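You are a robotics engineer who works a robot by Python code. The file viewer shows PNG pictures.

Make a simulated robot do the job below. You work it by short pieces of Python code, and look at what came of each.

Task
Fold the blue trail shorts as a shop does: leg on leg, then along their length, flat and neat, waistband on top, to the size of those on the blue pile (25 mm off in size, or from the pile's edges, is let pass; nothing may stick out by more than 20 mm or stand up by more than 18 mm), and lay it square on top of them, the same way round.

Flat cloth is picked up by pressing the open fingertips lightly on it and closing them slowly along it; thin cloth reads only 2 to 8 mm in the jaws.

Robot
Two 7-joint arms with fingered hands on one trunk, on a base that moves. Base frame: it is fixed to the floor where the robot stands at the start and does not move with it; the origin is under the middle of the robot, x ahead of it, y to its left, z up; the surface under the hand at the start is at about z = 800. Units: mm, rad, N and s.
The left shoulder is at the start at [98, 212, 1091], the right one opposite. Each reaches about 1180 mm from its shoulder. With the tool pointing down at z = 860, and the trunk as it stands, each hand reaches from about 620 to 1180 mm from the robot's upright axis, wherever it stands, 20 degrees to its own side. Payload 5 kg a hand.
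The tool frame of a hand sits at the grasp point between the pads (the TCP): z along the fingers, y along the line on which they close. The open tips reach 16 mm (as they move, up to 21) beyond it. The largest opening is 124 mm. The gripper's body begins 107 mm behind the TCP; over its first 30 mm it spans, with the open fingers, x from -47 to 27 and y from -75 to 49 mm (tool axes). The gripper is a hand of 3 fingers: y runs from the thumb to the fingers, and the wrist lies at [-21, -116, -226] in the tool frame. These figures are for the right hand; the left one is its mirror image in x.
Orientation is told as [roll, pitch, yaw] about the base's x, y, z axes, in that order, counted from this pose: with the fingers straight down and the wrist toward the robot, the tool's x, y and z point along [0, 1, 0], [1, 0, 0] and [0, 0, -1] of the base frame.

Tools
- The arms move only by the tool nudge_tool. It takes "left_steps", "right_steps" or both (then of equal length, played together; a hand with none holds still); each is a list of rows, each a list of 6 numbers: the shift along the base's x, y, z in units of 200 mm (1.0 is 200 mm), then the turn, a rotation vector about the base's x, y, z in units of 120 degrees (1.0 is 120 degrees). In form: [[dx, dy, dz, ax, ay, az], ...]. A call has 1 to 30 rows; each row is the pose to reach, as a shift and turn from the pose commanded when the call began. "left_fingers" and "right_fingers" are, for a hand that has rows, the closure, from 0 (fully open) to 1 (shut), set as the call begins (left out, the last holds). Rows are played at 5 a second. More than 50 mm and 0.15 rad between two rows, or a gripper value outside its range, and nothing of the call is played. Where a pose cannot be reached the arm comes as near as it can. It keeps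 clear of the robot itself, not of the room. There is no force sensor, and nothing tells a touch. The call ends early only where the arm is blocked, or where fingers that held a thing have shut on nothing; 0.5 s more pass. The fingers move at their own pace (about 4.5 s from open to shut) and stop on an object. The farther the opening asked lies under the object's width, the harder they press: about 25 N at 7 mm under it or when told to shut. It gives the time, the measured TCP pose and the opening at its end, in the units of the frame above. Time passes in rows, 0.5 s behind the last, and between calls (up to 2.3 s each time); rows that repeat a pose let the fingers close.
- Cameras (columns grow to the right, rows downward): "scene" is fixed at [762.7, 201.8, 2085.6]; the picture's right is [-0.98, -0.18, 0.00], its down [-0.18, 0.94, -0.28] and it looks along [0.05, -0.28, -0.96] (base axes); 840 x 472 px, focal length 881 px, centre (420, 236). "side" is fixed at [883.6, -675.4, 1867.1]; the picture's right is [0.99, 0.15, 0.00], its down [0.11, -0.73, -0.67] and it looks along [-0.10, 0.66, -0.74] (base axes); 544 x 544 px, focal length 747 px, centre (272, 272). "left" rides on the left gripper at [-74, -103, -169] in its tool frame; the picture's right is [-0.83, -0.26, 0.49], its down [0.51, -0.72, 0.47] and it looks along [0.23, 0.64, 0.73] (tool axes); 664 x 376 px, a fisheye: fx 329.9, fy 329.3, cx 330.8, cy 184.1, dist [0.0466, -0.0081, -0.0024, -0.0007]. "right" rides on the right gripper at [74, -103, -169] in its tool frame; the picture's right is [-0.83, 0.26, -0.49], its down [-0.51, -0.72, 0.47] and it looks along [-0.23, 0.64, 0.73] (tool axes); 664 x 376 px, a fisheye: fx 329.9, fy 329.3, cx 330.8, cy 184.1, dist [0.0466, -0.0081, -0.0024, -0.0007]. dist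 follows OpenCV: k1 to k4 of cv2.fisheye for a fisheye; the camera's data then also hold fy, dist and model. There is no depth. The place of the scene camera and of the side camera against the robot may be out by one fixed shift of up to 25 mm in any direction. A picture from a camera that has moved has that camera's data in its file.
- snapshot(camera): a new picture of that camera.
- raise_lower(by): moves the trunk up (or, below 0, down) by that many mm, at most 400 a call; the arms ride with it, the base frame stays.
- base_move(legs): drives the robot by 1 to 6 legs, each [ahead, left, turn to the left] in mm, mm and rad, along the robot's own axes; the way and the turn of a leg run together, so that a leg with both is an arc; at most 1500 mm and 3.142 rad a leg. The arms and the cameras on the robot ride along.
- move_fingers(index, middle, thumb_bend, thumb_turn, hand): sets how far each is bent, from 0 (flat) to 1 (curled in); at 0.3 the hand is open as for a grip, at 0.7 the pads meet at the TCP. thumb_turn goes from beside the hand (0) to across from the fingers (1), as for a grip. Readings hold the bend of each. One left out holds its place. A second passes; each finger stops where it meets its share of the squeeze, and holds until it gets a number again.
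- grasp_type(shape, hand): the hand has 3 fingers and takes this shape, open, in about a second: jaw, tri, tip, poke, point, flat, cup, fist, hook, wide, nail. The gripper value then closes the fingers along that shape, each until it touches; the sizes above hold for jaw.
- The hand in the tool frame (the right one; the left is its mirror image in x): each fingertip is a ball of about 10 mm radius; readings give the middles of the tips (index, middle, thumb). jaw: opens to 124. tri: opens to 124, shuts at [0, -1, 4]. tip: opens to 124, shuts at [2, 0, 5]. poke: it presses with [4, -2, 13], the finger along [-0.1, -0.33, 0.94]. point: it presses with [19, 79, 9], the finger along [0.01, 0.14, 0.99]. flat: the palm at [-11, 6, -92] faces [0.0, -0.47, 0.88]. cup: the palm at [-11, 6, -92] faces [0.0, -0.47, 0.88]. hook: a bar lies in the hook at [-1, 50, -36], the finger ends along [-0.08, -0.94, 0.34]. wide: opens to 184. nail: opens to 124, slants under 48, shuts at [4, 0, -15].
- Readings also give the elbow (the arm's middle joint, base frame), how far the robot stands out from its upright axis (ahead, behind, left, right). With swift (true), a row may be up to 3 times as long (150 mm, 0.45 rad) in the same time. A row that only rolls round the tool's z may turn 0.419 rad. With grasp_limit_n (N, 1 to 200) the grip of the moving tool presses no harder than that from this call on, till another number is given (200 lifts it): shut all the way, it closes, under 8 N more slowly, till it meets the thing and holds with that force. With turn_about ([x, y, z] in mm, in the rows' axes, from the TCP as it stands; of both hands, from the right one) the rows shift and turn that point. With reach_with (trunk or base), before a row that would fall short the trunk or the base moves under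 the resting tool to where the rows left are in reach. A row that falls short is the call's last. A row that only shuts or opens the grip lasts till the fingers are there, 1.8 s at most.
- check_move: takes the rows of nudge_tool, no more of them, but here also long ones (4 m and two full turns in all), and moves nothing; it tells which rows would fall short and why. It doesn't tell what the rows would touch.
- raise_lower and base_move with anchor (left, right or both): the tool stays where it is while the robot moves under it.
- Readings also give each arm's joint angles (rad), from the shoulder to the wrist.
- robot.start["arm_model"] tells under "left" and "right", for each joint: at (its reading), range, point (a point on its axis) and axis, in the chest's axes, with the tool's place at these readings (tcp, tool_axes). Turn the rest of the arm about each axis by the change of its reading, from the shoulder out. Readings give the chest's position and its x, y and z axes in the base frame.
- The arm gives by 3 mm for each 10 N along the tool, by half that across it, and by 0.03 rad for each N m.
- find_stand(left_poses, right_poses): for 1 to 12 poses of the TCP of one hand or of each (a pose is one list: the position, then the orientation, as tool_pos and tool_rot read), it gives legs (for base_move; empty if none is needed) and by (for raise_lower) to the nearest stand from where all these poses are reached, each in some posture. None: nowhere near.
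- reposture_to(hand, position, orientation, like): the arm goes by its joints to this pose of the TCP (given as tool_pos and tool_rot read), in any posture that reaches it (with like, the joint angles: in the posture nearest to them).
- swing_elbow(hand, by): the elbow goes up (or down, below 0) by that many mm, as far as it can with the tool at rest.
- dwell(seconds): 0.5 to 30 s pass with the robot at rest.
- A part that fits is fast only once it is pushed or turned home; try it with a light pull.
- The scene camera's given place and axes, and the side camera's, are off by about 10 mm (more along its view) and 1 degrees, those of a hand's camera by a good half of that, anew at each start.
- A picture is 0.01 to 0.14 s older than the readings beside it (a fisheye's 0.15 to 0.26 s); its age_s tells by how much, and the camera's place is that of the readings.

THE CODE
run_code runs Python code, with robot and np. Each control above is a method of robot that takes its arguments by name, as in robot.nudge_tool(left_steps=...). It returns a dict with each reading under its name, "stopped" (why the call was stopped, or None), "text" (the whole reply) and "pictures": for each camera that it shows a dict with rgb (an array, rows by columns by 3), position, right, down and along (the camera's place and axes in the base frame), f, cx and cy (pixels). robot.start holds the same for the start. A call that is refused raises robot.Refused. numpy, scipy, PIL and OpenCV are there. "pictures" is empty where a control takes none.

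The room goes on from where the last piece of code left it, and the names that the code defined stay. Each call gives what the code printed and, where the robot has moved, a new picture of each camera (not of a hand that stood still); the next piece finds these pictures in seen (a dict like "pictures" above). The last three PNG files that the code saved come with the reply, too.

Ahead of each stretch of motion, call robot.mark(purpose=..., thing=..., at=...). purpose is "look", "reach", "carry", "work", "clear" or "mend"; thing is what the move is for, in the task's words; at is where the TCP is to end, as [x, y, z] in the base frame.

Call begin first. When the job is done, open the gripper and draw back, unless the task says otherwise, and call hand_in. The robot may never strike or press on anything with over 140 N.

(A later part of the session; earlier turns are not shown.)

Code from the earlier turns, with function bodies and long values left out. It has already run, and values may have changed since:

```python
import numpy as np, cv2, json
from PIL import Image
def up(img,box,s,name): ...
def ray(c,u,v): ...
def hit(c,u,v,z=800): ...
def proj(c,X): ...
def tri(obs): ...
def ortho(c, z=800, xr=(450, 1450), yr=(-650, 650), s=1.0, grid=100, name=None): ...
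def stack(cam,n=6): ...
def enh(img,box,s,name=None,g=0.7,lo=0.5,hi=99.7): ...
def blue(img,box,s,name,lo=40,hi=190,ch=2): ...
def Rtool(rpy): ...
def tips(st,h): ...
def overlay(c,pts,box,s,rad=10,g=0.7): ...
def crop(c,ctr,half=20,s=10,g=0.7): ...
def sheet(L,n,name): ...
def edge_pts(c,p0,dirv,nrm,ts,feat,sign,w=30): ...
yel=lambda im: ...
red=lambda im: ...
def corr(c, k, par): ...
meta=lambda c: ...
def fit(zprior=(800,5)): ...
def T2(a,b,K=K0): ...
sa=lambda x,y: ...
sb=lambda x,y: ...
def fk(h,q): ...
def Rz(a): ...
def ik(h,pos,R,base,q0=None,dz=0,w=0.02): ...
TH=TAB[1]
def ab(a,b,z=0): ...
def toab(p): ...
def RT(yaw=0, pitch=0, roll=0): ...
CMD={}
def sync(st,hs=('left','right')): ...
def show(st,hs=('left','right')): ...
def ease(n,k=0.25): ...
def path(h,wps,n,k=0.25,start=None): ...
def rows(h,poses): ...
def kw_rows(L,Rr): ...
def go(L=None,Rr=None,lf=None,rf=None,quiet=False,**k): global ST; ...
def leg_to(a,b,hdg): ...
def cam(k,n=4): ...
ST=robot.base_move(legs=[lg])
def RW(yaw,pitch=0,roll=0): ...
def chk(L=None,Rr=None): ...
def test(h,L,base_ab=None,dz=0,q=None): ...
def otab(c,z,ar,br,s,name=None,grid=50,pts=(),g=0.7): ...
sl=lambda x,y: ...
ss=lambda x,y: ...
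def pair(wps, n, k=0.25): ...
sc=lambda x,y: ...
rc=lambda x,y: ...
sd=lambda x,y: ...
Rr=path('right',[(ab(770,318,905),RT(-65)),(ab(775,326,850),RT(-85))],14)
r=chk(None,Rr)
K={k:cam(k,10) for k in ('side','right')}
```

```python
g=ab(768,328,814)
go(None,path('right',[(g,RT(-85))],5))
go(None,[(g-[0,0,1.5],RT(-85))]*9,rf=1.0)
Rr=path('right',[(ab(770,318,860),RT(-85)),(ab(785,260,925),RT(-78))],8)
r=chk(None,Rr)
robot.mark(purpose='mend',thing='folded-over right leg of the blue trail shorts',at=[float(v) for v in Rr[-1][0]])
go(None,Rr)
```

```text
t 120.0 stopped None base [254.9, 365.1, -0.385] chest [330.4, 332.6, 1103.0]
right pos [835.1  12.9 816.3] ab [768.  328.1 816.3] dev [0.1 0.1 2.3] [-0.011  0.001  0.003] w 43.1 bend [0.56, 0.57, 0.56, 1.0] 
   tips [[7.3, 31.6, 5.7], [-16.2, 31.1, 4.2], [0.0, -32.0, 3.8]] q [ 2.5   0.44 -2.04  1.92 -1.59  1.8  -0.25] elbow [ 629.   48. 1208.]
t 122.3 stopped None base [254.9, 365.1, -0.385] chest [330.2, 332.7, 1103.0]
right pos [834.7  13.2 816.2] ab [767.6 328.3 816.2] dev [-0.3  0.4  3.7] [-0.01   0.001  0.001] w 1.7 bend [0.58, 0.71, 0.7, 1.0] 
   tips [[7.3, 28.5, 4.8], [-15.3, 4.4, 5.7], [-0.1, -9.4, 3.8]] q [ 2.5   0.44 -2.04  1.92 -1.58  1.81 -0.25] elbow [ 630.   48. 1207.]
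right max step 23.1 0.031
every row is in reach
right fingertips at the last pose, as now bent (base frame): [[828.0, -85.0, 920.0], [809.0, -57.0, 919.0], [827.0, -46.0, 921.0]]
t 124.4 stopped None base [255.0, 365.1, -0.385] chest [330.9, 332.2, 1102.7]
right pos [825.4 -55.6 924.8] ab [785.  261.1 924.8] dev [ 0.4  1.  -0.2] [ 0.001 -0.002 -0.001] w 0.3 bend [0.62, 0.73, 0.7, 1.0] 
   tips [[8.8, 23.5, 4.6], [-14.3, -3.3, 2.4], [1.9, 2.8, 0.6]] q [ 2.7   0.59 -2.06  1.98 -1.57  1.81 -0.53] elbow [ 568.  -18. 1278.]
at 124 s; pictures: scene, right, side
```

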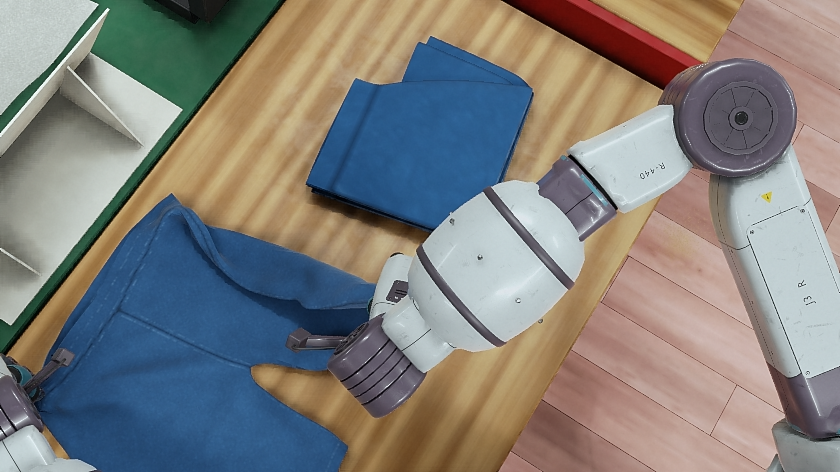

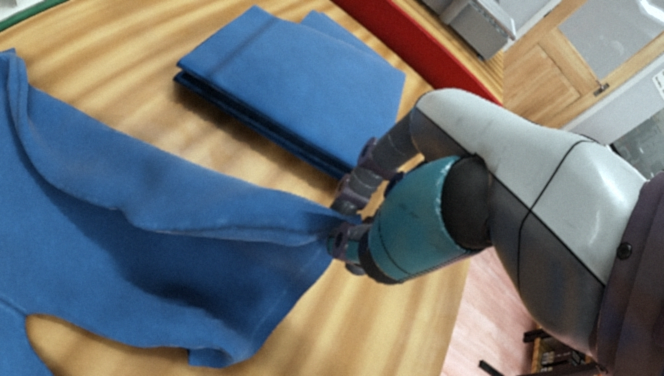

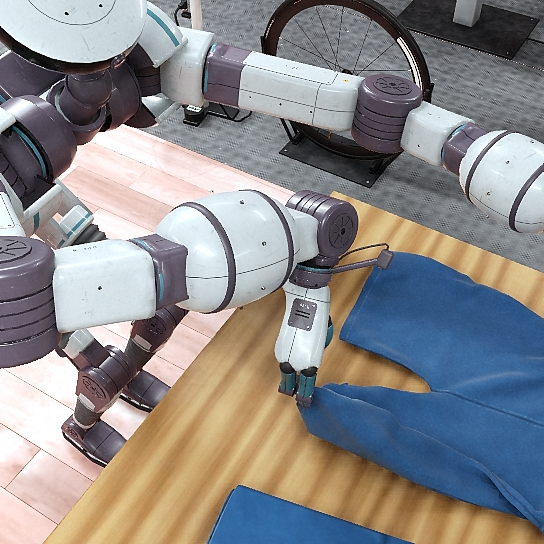

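```python
Rr=path('right',[(ab(830,262,1045),RT(-65,0,5))],7)
r=chk(None,Rr)
robot.mark(purpose='mend',thing='folded-over right leg of the blue trail shorts',at=[float(v) for v in Rr[-1][0]])
go(None,Rr,rf=1.0)
K={k:cam(k,2) for k in ('side','right')}
enh(K['right']['rgb'],(0,100,420,376),3,'a.png',g=0.6);
```

```text
right max step 23.6 0.045
every row is in reach
right fingertips at the last pose, as now bent (base frame): [[878.0, -94.0, 1042.0], [852.0, -69.0, 1042.0], [870.0, -74.0, 1045.0]]
t 126.2 stopped None base [254.9, 365.1, -0.385] chest [330.8, 332.3, 1102.8]
right pos [ 867.   -71.2 1045.1] ab [ 829.4  262.4 1045.1] dev [-0.4  0.6  0.1] [0.004 0.005 0.001] w 0.3 bend [0.62, 0.73, 0.7, 1.0] 
   tips [[8.8, 23.5, 4.6], [-14.3, -3.3, 2.4], [1.9, 2.8, 0.6]] q [ 2.84  0.63 -1.98  1.91 -1.63  1.78 -0.86] elbow [ 532.  -35. 1321.]
at 126 s; pictures: scene, right, side, a.png
```

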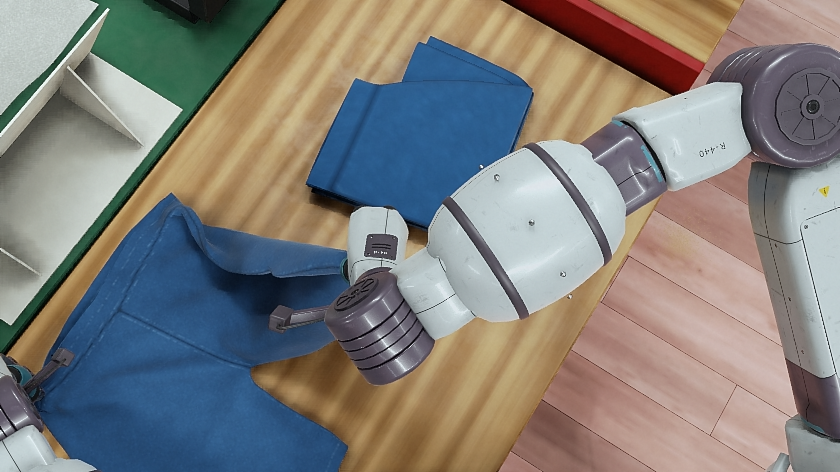

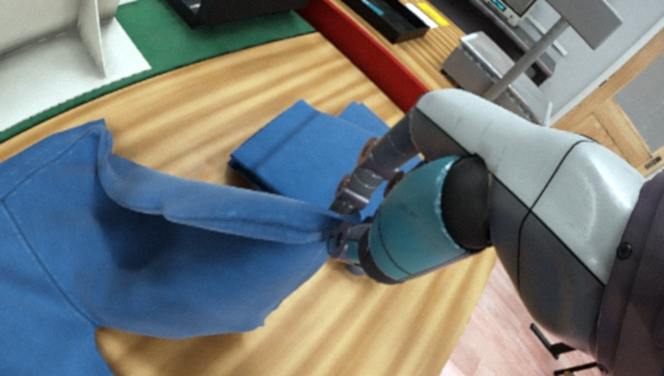

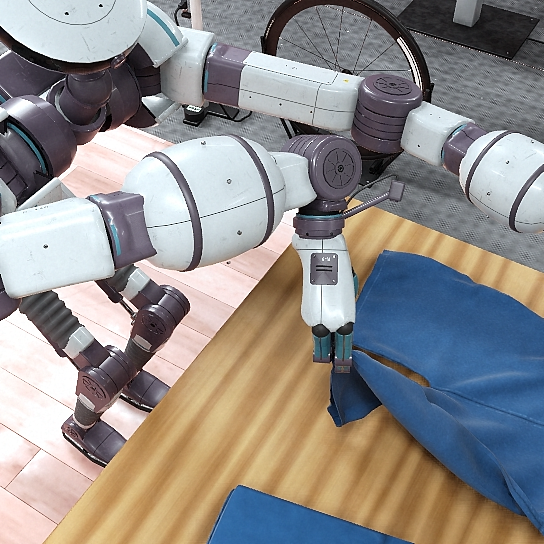

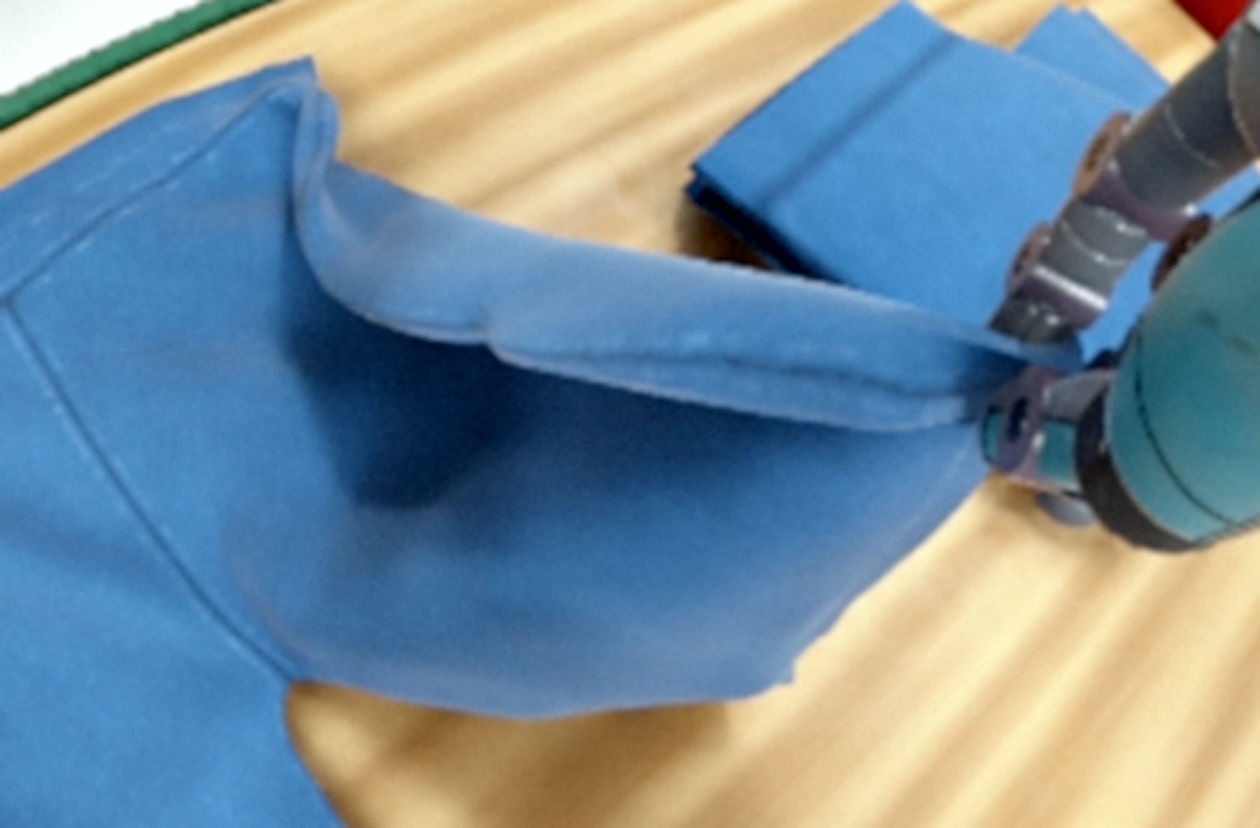

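```python
K={k:cam(k,6) for k in ('side','right','scene')}
enh(K['side']['rgb'],(305,335,445,450),8,'a.png',g=0.55);
for uv in [(338,428),(331,408),(382,403)]:
    print([toab(hit(K['side'],*uv,z)) for z in (805,830,860)])
for uv in [(264,326),(245,333),(175,339),(283,301)]:
    print('r',[toab(hit(K['right'],*uv,z)) for z in (805,830,860)])
```

```text
[array([836.6, 289.2, 805. ]), array([842.2, 275.6, 830. ]), array([848.8, 259.2, 860. ])]
[array([808.9, 316.6, 805. ]), array([815.1, 302.3, 830. ]), array([822.5, 285.1, 860. ])]
[array([877.4, 369.4, 805. ]), array([881.9, 353.8, 830. ]), array([887.4, 335.2, 860. ])]
r [array([813.5, 267.1, 805. ]), array([815.1, 274.2, 830. ]), array([816.9, 282.7, 860. ])]
r [array([823. , 291.6, 805. ]), array([823.9, 297.3, 830. ]), array([825.1, 304. , 860. ])]
r [array([871.2, 362.3, 805. ]), array([869.3, 363.8, 830. ]), array([867. , 365.5, 860. ])]
r [array([820.7, 224.6, 805. ]), array([821.8, 234.2, 830. ]), array([823.1, 245.8, 860. ])]
at 129 s; pictures: a.png
```

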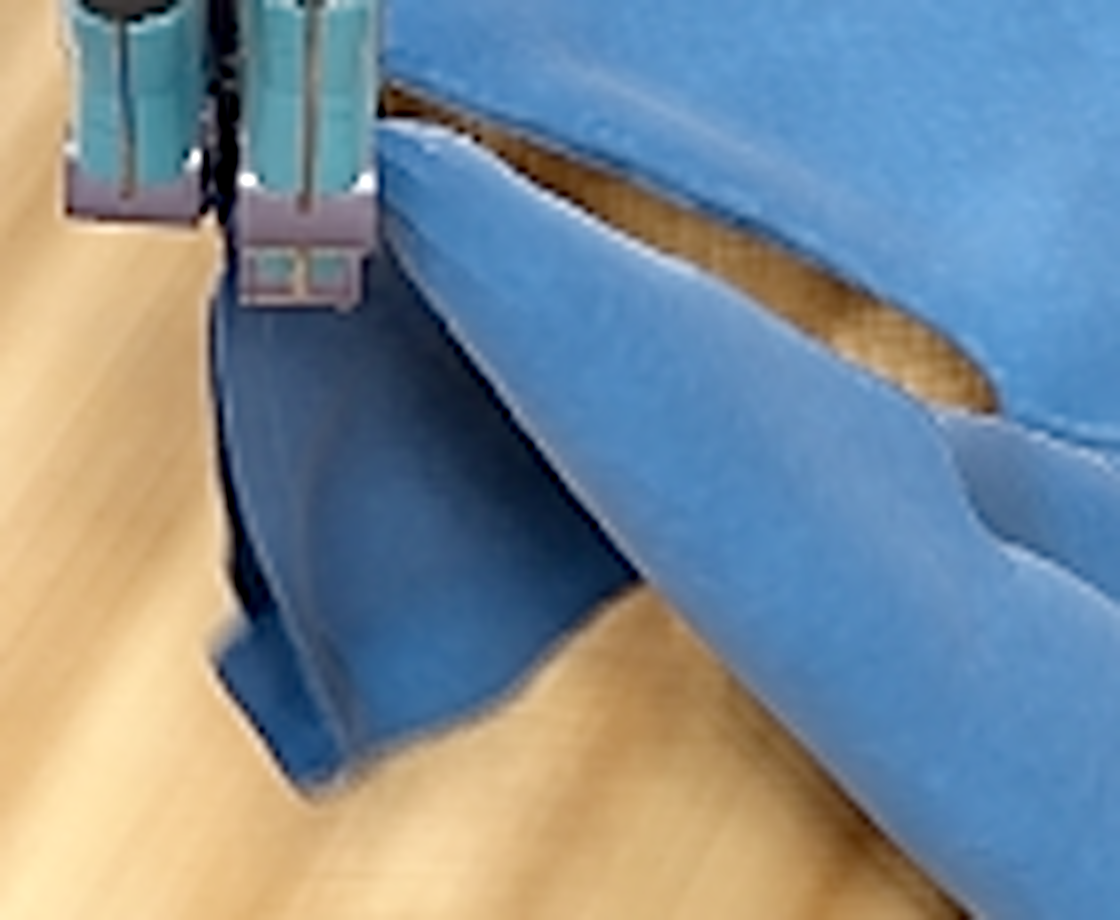

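```python
Rr=path('right',[(ab(828,365,1035),RT(-65,0,5)),(ab(822,360,1010),RT(-65,0,5)),(ab(803,285,965),RT(-68,0,3)),(ab(792,215,905),RT(-72,-5,0)),(ab(790,175,868),RT(-75,-8,0))],18)
r=chk(None,Rr)
if 'every row is in reach' in r['text']:
    robot.mark(purpose='mend',thing='folded-over right leg of the blue trail shorts',at=[float(v) for v in Rr[-1][0]])
    go(None,Rr)
    K={k:cam(k,3) for k in ('side','right','scene')}
    Image.fromarray(np.hstack([otab(K[k],805,(630,1270),(80,560),1.25) for k in ('scene','side','right')])).save('a.png')
```

```text
right max step 29.2 0.035
every row is in reach
right fingertips at the last pose, as now bent (base frame): [[803.0, -161.0, 867.0], [783.0, -132.0, 866.0], [799.0, -140.0, 868.0]]
t 133.0 stopped None base [255.0, 365.1, -0.385] chest [331.0, 332.3, 1102.7]
right pos [ 798.2 -136.4  868.1] ab [790.4 176.  868.1] dev [0.8 0.8 0.1] [ 0.002 -0.     0.004] w 0.3 bend [0.62, 0.73, 0.7, 1.0] 
   tips [[8.8, 23.5, 4.6], [-14.3, -3.3, 2.4], [1.9, 2.8, 0.6]] q [ 2.69  0.67 -2.21  2.05 -1.79  1.78 -0.58] elbow [ 554.  -53. 1257.]
at 133 s; pictures: scene, right, side, a.png
```

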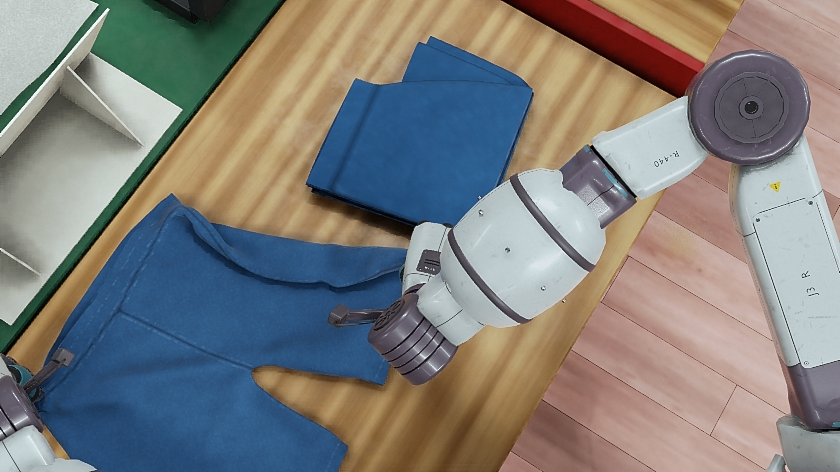

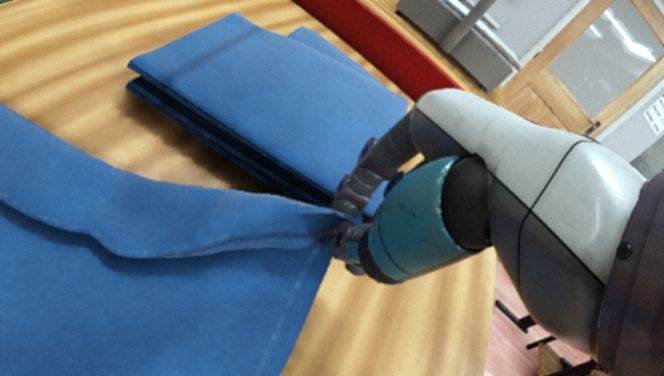

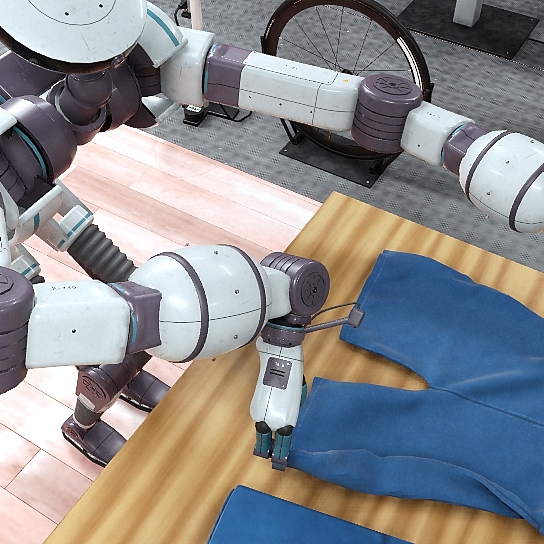

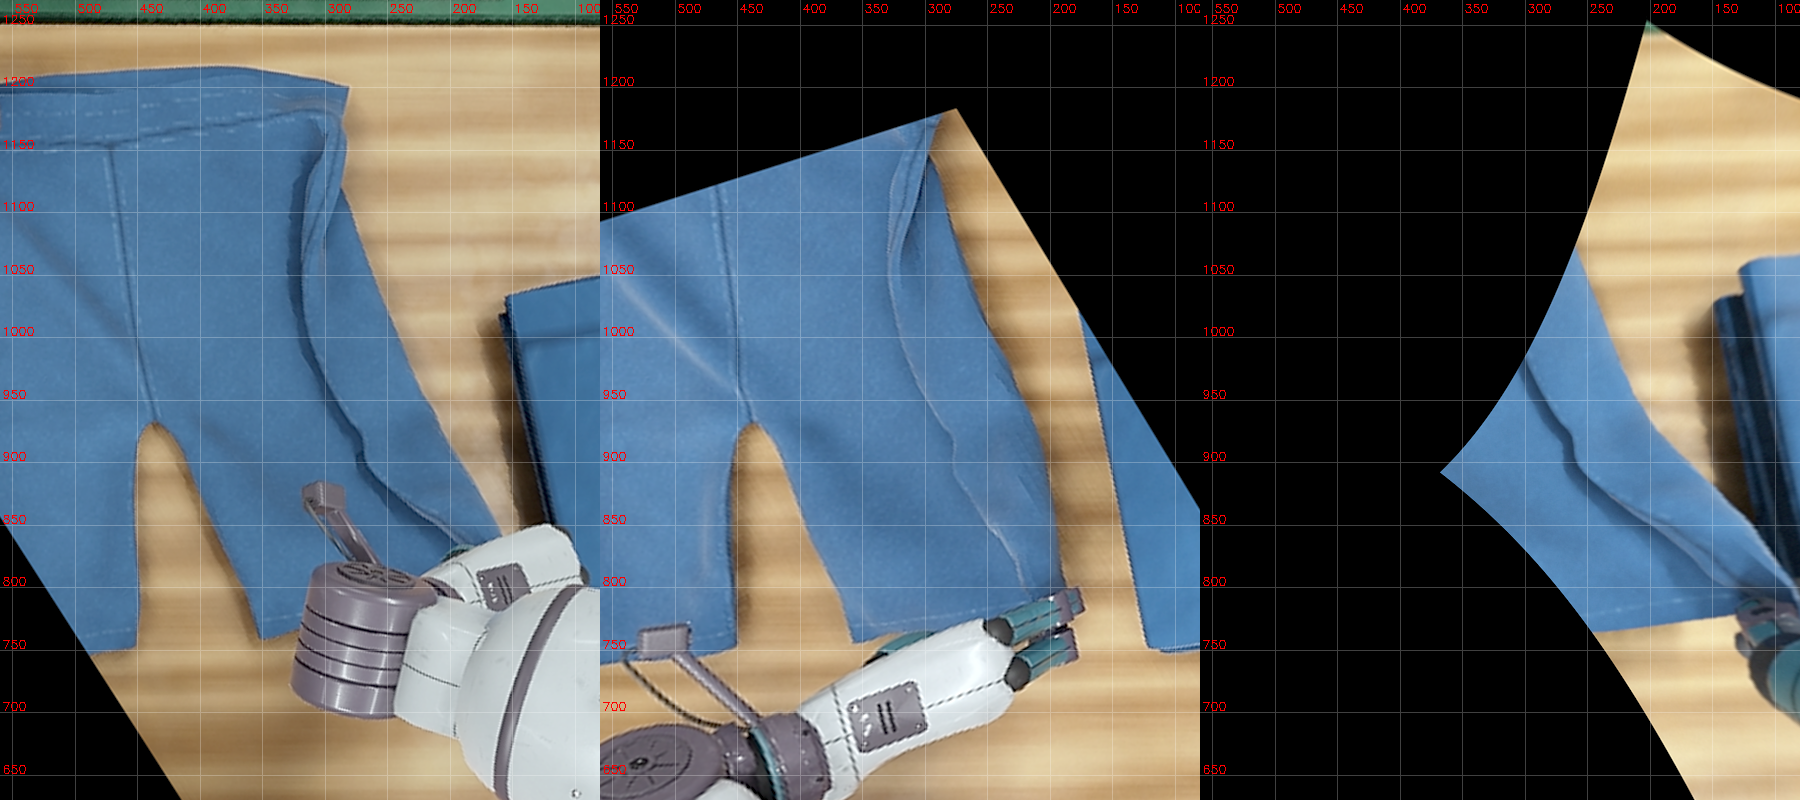

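```python
robot.mark(purpose='mend',thing='folded-over right leg of the blue trail shorts',at=[float(v) for v in ab(803,138,868)])
Rr=path('right',[(ab(802,138,868),RT(-72,5,0))],5)
r=chk(None,Rr)
go(None,Rr)
Rr=[CMD['right']]*5+path('right',[(ab(805,140,905),RT(-70,5,0)),(ab(850,220,960),RT(-50,0,0))],8)
r=chk(None,Rr)
go(None,Rr,rf=0.62)
K={k:cam(k,3) for k in ('side','right','scene')}
Image.fromarray(np.hstack([otab(K[k],805,(630,1270),(80,560),1.25) for k in ('scene','side','right')])).save('a.png')
```

```text
right max step 10.0 0.060
every row is in reach
right fingertips at the last pose, as now bent (base frame): [[802.0, -199.0, 862.0], [780.0, -171.0, 866.0], [796.0, -179.0, 868.0]]
t 134.6 stopped None base [255.0, 365.2, -0.385] chest [331.0, 332.4, 1102.7]
right pos [ 794.7 -175.2  868.5] ab [801.9 138.8 868.5] dev [0.2 0.8 0.5] [ 0.002 -0.002 -0.003] w 0.3 bend [0.62, 0.73, 0.7, 1.0] 
   tips [[8.8, 23.5, 4.6], [-14.3, -3.3, 2.4], [1.9, 2.8, 0.6]] q [ 2.66  0.87 -2.12  2.01 -1.79  1.67 -0.81] elbow [ 504. -124. 1220.]
right max step 26.6 0.076
every row is in reach
right fingertips at the last pose, as now bent (base frame): [[886.0, -137.0, 956.0], [855.0, -120.0, 958.0], [873.0, -120.0, 960.0]]
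t 138.5 stopped None base [254.9, 365.1, -0.385] chest [330.5, 332.1, 1103.1]
right pos [ 869.9 -117.5  960.2] ab [849.6 220.6 960.2] dev [-0.1  0.7  0.2] [-0.004 -0.003  0.003] w 44.8 bend [0.54, 0.55, 0.57, 1.0] 
   tips [[7.8, 33.9, 4.3], [-16.0, 32.4, 4.5], [-0.1, -35.3, 3.6]] q [ 2.68  0.75 -1.97  1.96 -1.86  1.67 -1.13] elbow [ 534.  -81. 1251.]
at 138 s; pictures: scene, right, side, a.png
```

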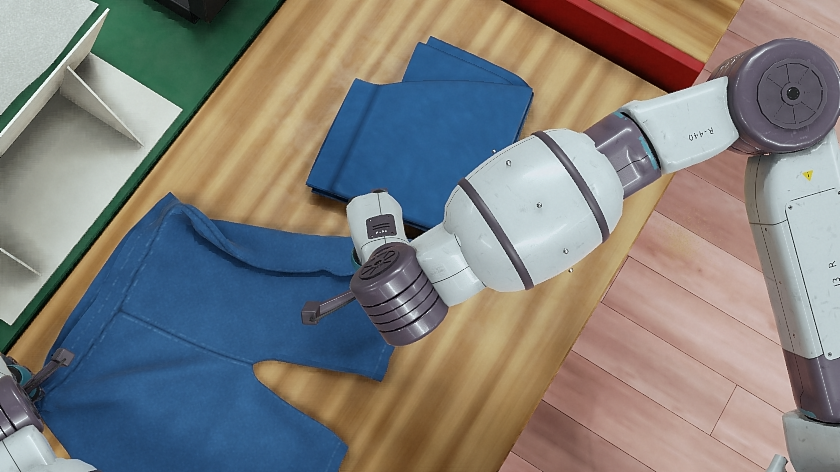

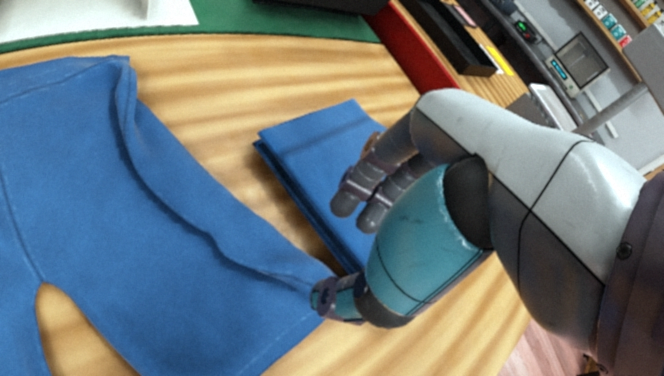

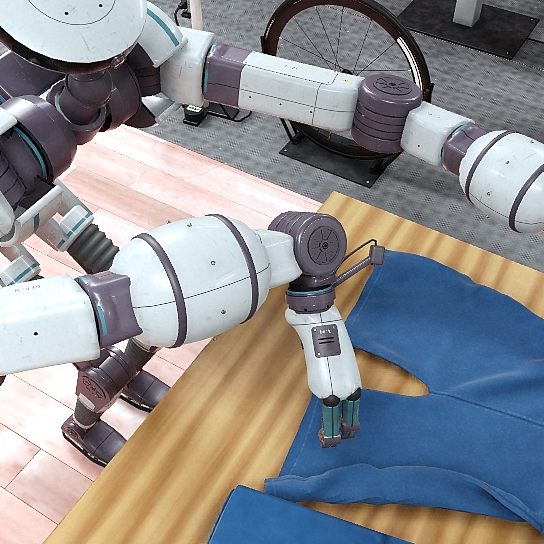

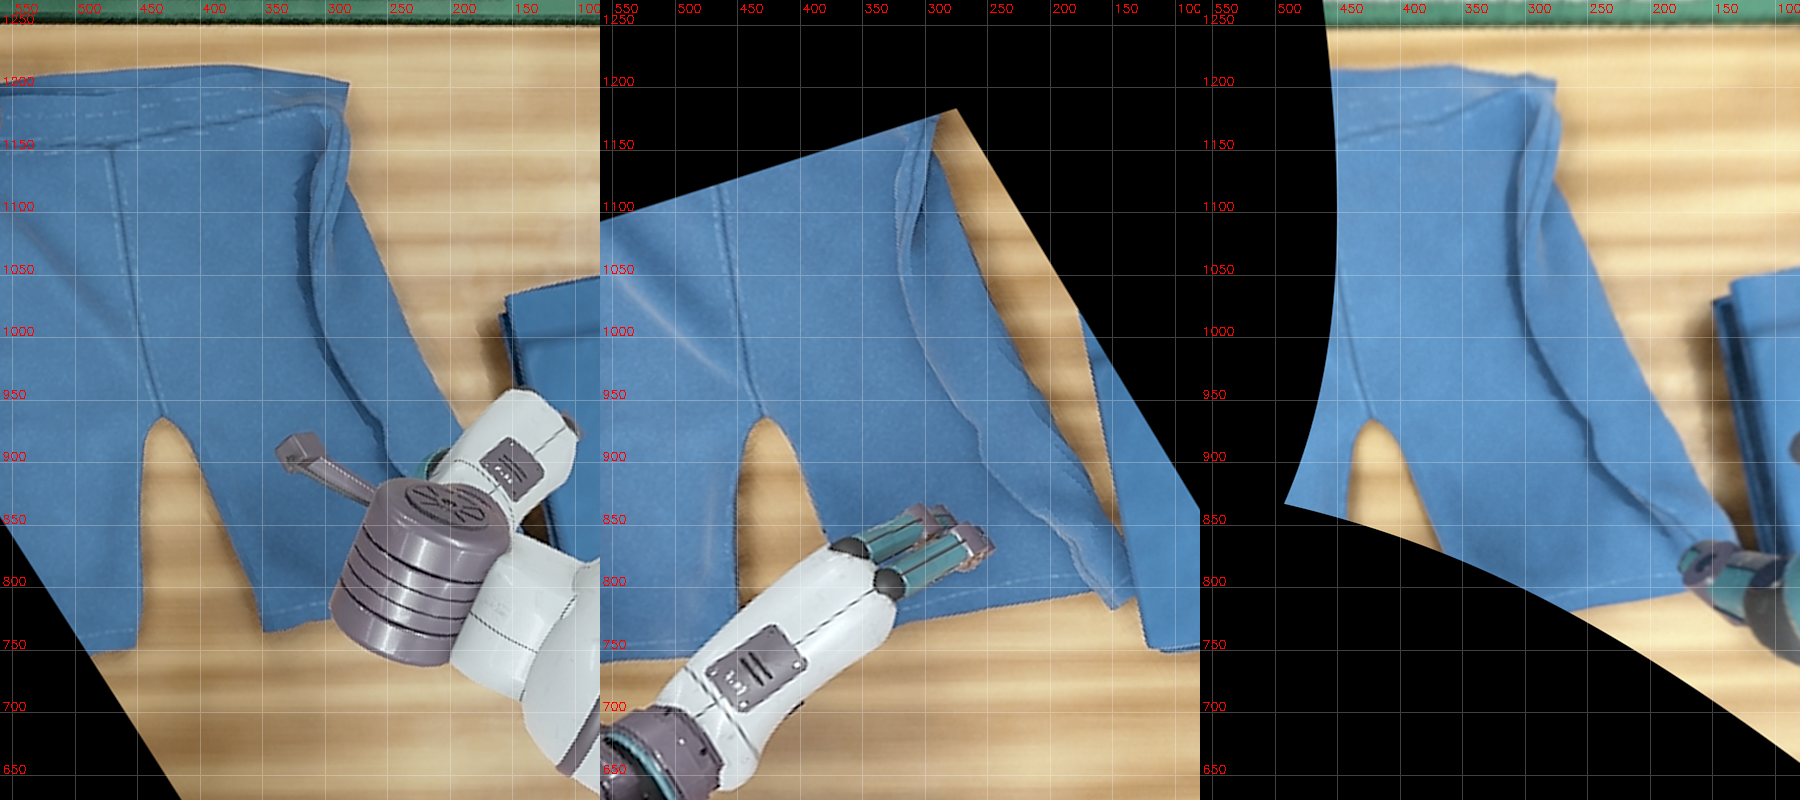

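```python
Rs=RT(-60,-25,0);off=Rs@np.array([0,-35.3,3.6])
tw=[(965,332,870),(975,325,815),(1005,272,814),(1030,228,824),(1058,180,832),(1066,165,875)]
Rr=path('right',[(ab(*p)-off,Rs) for p in tw[:2]],9)
Rr2=path('right',[(ab(*p)-off,Rs) for p in tw[2:]],12,start=Rr[-1])
print([toab(p) for p,_ in Rr2[::3]])
r=chk(None,Rr+Rr2)
if 'every row is in reach' in r['text']:
    robot.mark(purpose='mend',thing='turned-in side edge of the blue trail shorts',at=[float(v) for v in Rr2[-1][0]])
    go(None,Rr+Rr2)
    K={k:cam(k,3) for k in ('side','right','scene')}
```

```text
[array([992.8, 294.1, 832.9]), array([1020.5,  245.1,  832.2]), array([1055.3,  184.3,  844.5]), array([1079.5,  142.1,  871.7])]
right max step 40.7 0.089
every row is in reach
right fingertips at the last pose, as now bent (base frame): [[1066.0, -312.0, 903.0], [1042.0, -315.0, 903.0], [1049.0, -251.0, 875.0]]
t 143.1 stopped None base [254.9, 365.1, -0.385] chest [330.9, 332.2, 1102.4]
right pos [1053.5 -280.3  893.2] ab [1081.2  139.5  893.2] dev [0.3 0.8 0. ] [ 0.001  0.002 -0.001] w 44.8 bend [0.54, 0.55, 0.56, 1.0] 
   tips [[7.8, 33.9, 4.3], [-16.0, 32.4, 4.5], [-0.1, -35.3, 3.6]] q [ 2.51  0.42 -2.22  1.32 -2.18  1.55 -1.13] elbow [ 632.   54. 1208.]
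at 143 s; pictures: scene, right, side
```

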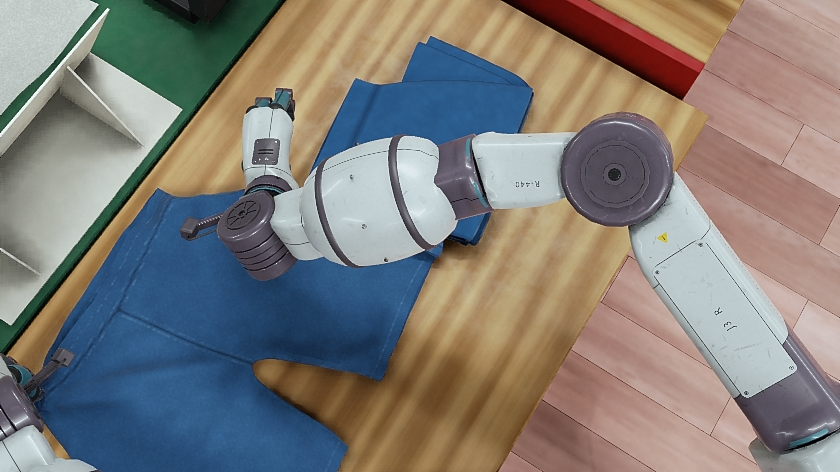

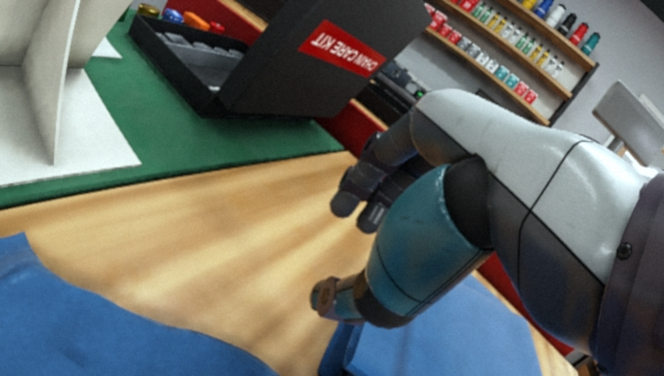

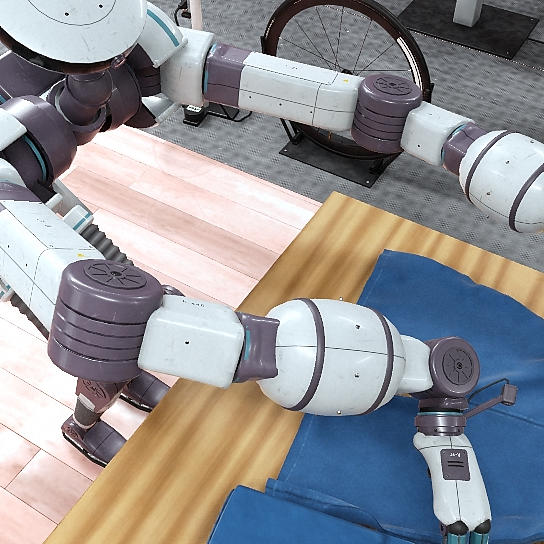

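```python
K={k:cam(k,6) for k in ('side','scene')}
Image.fromarray(np.hstack([otab(K[k],805,(650,1270),(80,800),1.2) for k in ('scene','side')])).save('a.png')
def segd(p,q,r,s):
    t=np.linspace(0,1,12);A=p+(q-p)*t[:,None];B=r+(s-r)*t[:,None]
    return np.min(np.linalg.norm(A[:,None]-B[None],axis=-1))
def evalbase(B,LL,RR_,verbose=False,dz=0):
    b=ab(B[0],B[1]);base=(b[0],b[1],TH+np.radians(B[2]))
    ql=np.array(ST['left_joint angles']);qr=np.array(ST['right_joint angles']);out=[]
    for (pl,Rl),(pr,Rr_) in zip(LL,RR_):
        ql,el,erl,Pl=ik('left',ab(*pl),Rl,base,ql,dz);qr,er,err,Pr=ik('right',ab(*pr),Rr_,base,qr,dz)
        sl=[(Pl[1],Pl[3]),(Pl[3],Pl[5]),(Pl[5],ab(*pl))];sr=[(Pr[1],Pr[3]),(Pr[3],Pr[5]),(Pr[5],ab(*pr))]
        d=min(segd(*x,*y) for x in sl for y in sr)
        out.append((max(el,er),d,min(ql[3],qr[3]),max(abs(ql[5]),abs(qr[5]))))
        if verbose: print(pl,pr,'err %.0f %.0f d %.0f'%(el,er,d),np.round(ql,2),np.round(qr,2),toab(Pl[3]).round(),toab(Pr[3]).round())
    o=np.array(out);return o[:,0].max().round(1),o[:,1].min().round(),o[:,2].min().round(2),o[:,3].max().round(2)
Ry=RT(-80)
LL=[((1140,640,815),Ry),((1130,700,840),Ry),((1165,530,980),Ry),((1195,365,825),Ry)]
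RR_=[((755,680,815),Ry),((740,745,850),Ry),((785,470,1060),Ry),((835,200,825),Ry)]
for B in [(180,520,0),(220,520,0),(220,600,-10),(220,680,-20),(220,600,-25),(250,560,-10),(220,750,-35),(200,500,-15)]:
    print(B,evalbase(B,LL,RR_))
```

```text
(180, 520, 0) (np.float64(14.2), np.float64(89.0), np.float64(0.16), np.float64(1.96))
(220, 520, 0) (np.float64(0.0), np.float64(110.0), np.float64(0.45), np.float64(1.96))
(220, 600, -10) (np.float64(0.0), np.float64(139.0), np.float64(0.63), np.float64(1.96))
(220, 680, -20) (np.float64(0.0), np.float64(159.0), np.float64(0.71), np.float64(1.96))
(220, 600, -25) (np.float64(25.2), np.float64(150.0), np.float64(1.01), np.float64(1.96))
(250, 560, -10) (np.float64(0.0), np.float64(122.0), np.float64(0.92), np.float64(1.96))
(220, 750, -35) (np.float64(0.0), np.float64(163.0), np.float64(0.88), np.float64(1.95))
(200, 500, -15) (np.float64(31.3), np.float64(121.0), np.float64(0.85), np.float64(1.96))
at 143 s; pictures: a.png
```

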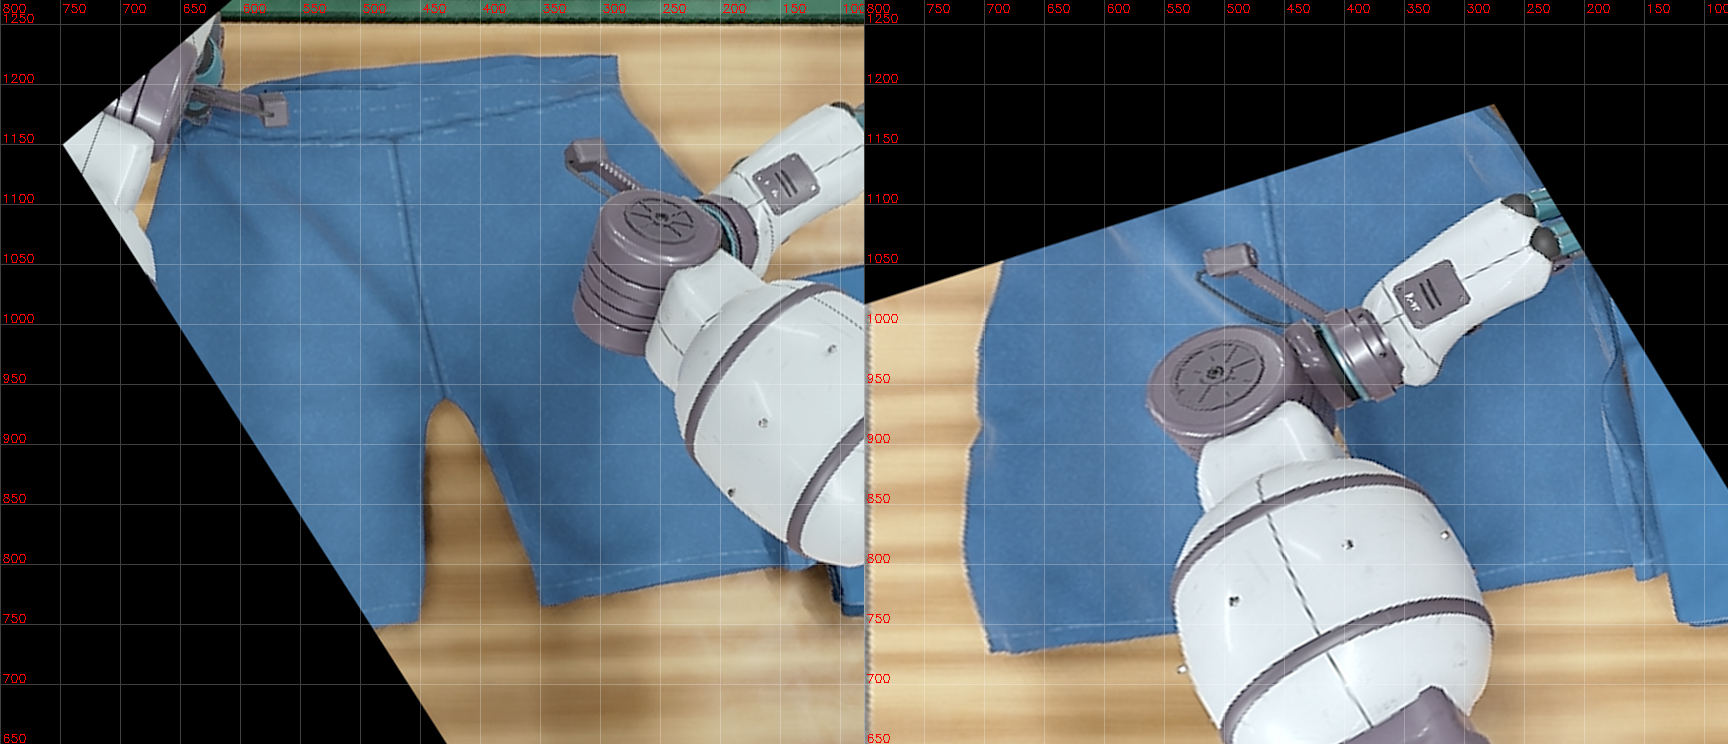

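```python
for B in [(220,700,-25),(230,800,-35),(260,780,-25)]:
    print(B,evalbase(B,LL,RR_,True))
enh(K['side']['rgb'],(240,440,544,544),4.5,'a.png',g=0.55);
```

```text
(1140, 640, 815) (755, 680, 815) err 0 0 d 195 [ 1.84  0.94 -1.12  1.41  1.69 -1.14 -0.61] [ 2.47 -0.17 -1.86  1.91 -1.52  1.81 -0.16] [ 822. 1062.  998.] [ 679.  381. 1206.]
(1130, 700, 840) (740, 745, 850) err 0 0 d 160 [ 1.83  1.05 -1.09  1.47  1.75 -1.18 -0.65] [ 2.5  -0.28 -1.77  1.84 -1.44  1.87 -0.13] [ 799. 1107. 1012.] [ 684.  436. 1218.]
(1165, 530, 980) (785, 470, 1060) err 0 0 d 371 [ 2.11  0.71 -1.14  1.2   1.68 -1.33 -0.5 ] [ 2.75  0.32 -1.7   1.97 -1.44  1.96 -0.65] [ 870.  949. 1072.] [ 533.  193. 1331.]
(1195, 365, 825) (835, 200, 825) err 0 0 d 396 [ 2.02  0.35 -1.2   0.78  1.6  -1.13 -0.64] [ 2.51  0.66 -2.06  1.9  -1.96  1.59 -0.93] [ 870.  782. 1022.] [ 457.   64. 1198.]
(220, 700, -25) (np.float64(0.0), np.float64(160.0), np.float64(0.78), np.float64(1.96))
(1140, 640, 815) (755, 680, 815) err 0 0 d 229 [ 1.85  1.07 -1.18  1.49  1.68 -1.05 -0.47] [ 2.45 -0.13 -1.85  1.97 -1.64  1.81 -0.3 ] [ 869. 1107. 1016.] [ 621.  388. 1201.]
(1130, 700, 840) (740, 745, 850) err 0 0 d 188 [ 1.84  1.19 -1.15  1.56  1.74 -1.08 -0.51] [ 2.48 -0.24 -1.76  1.94 -1.54  1.87 -0.24] [ 847. 1156. 1032.] [ 636.  439. 1214.]
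(1165, 530, 980) (785, 470, 1060) err 0 0 d 391 [ 2.13  0.82 -1.19  1.25  1.66 -1.27 -0.39] [ 2.7   0.32 -1.67  1.92 -1.57  1.91 -0.86] [ 909.  986. 1080.] [ 460.  242. 1314.]
(1195, 365, 825) (835, 200, 825) err 0 0 d 396 [ 2.03  0.45 -1.23  0.78  1.6  -1.08 -0.56] [ 2.44  0.56 -1.99  1.71 -2.02  1.5  -1.15] [ 897.  809. 1028.] [ 402.  149. 1178.]
(230, 800, -35) (np.float64(0.0), np.float64(188.0), np.float64(0.78), np.float64(1.91))
(1140, 640, 815) (755, 680, 815) err 0 0 d 235 [ 1.87  0.87 -1.18  1.5   1.61 -1.09 -0.44] [ 2.51 -0.01 -1.91  2.11 -1.54  1.77 -0.13] [ 876. 1110.  998.] [ 694.  389. 1227.]
(1130, 700, 840) (740, 745, 850) err 0 0 d 193 [ 1.87  0.99 -1.16  1.58  1.67 -1.12 -0.47] [ 2.54 -0.12 -1.81  2.06 -1.43  1.81 -0.07] [ 855. 1160. 1012.] [ 706.  445. 1241.]
(1165, 530, 980) (785, 470, 1060) err 0 0 d 391 [ 2.13  0.63 -1.18  1.25  1.63 -1.28 -0.37] [ 2.79  0.51 -1.74  2.1  -1.48  1.94 -0.72] [ 917.  991. 1077.] [ 506.  209. 1327.]
(1195, 365, 825) (835, 200, 825) err 0 0 d 396 [ 2.03  0.25 -1.24  0.77  1.57 -1.08 -0.55] [ 2.53  0.82 -2.09  1.93 -2.03  1.54 -1.05] [ 901.  812. 1026.] [ 425.  108. 1189.]
(260, 780, -25) (np.float64(0.0), np.float64(193.0), np.float64(0.77), np.float64(1.94))
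at 143 s; pictures: a.png
```

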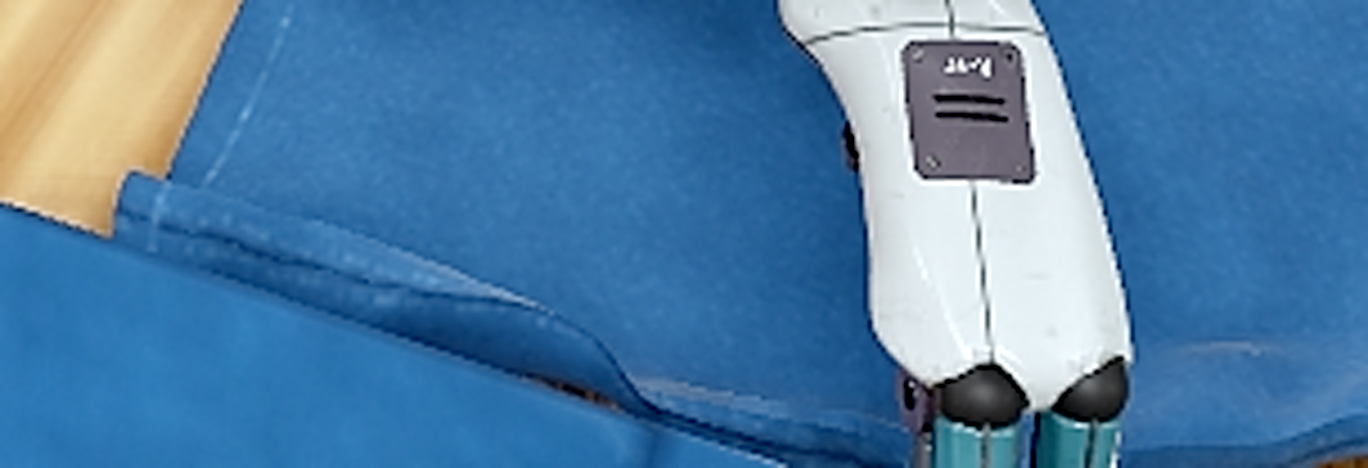

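```python
p=toab(CMD['left'][0])
robot.mark(purpose='clear',thing='waist corner of the blue trail shorts',at=[float(v) for v in ab(945,800,930)])
L1=path('left',[(ab(p[0]-4,p[1]+3,823),RT(0,6))],3)
Rall=path('right',[(ab(1000,230,980),RT(-55,-10)),(ab(760,480,980),RT(-48)),(ab(640,590,940),RT(-45))],26)
r=chk(L1,Rall)
go(L1,Rall[:3],quiet=True)
L=[CMD['left']]*6+path('left',[(ab(p[0]-2,p[1]+5,880),RT(0,3)),(ab(1080,700,940),RT(-20)),(ab(945,800,940),RT(-45))],17)
Rr=path('right',[(ab(1000,230,980),RT(-55,-10)),(ab(760,480,980),RT(-48)),(ab(640,590,940),RT(-45))],23)
r=chk(L,Rr)
if 'every row is in reach' in r['text']:
    go(L,Rr,lf=0.62)
    K={k:cam(k,6) for k in ('side','scene')}
    Image.fromarray(np.hstack([otab(K[k],805,(650,1270),(80,800),1.2) for k in ('scene','side')])).save('a.png')
    enh(K['scene']['rgb'],(270,160,480,300),6,'b.png',g=0.55);
```

```text
left max step 5.6 0.008
right max step 34.2 0.061
every row is in reach
left fingertips at the last pose, as now bent (base frame): [[1327.0, 133.0, 817.0], [1333.0, 159.0, 819.0], [1315.0, 147.0, 820.0]]
right fingertips at the last pose, as now bent (base frame): [[836.0, 276.0, 935.0], [814.0, 268.0, 935.0], [802.0, 336.0, 936.0]]
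left max step 32.7 0.073
right max step 36.8 0.062
every row is in reach
left fingertips at the last pose, as now bent (base frame): [[1170.0, 375.0, 934.0], [1193.0, 391.0, 936.0], [1172.0, 395.0, 936.0]]
right fingertips at the last pose, as now bent (base frame): [[836.0, 276.0, 935.0], [814.0, 268.0, 935.0], [802.0, 336.0, 936.0]]
t 149.4 stopped None base [255.0, 365.1, -0.385] chest [331.2, 332.0, 1102.3]
left pos [1177.9  383.5  939.7] ab [945.  801.  939.7] dev [ 0.3  0.9 -0.3] [ 0.004 -0.     0.001] w 46.2 bend [0.55, 0.55, 0.56, 1.0] 
   tips [[-7.8, 32.9, 5.9], [14.3, 33.6, 4.1], [-0.2, -34.7, 4.2]] q [ 2.02  1.02 -1.15  1.47  1.68 -1.23 -0.38] elbow [ 472. 1036. 1057.]
right pos [816.4 304.7 939.8] ab [640.2 591.1 939.8] dev [ 0.7  1.  -0.2] [-0.001 -0.    -0.004] w 44.8 bend [0.54, 0.55, 0.56, 1.0] 
   tips [[7.8, 33.9, 4.3], [-16.0, 32.4, 4.5], [-0.1, -35.3, 3.6]] q [ 2.66  0.03 -1.76  1.99 -1.5   1.82 -0.48] elbow [ 630.  245. 1296.]
at 149 s; pictures: scene, right, left, side, a.png, b.png
```

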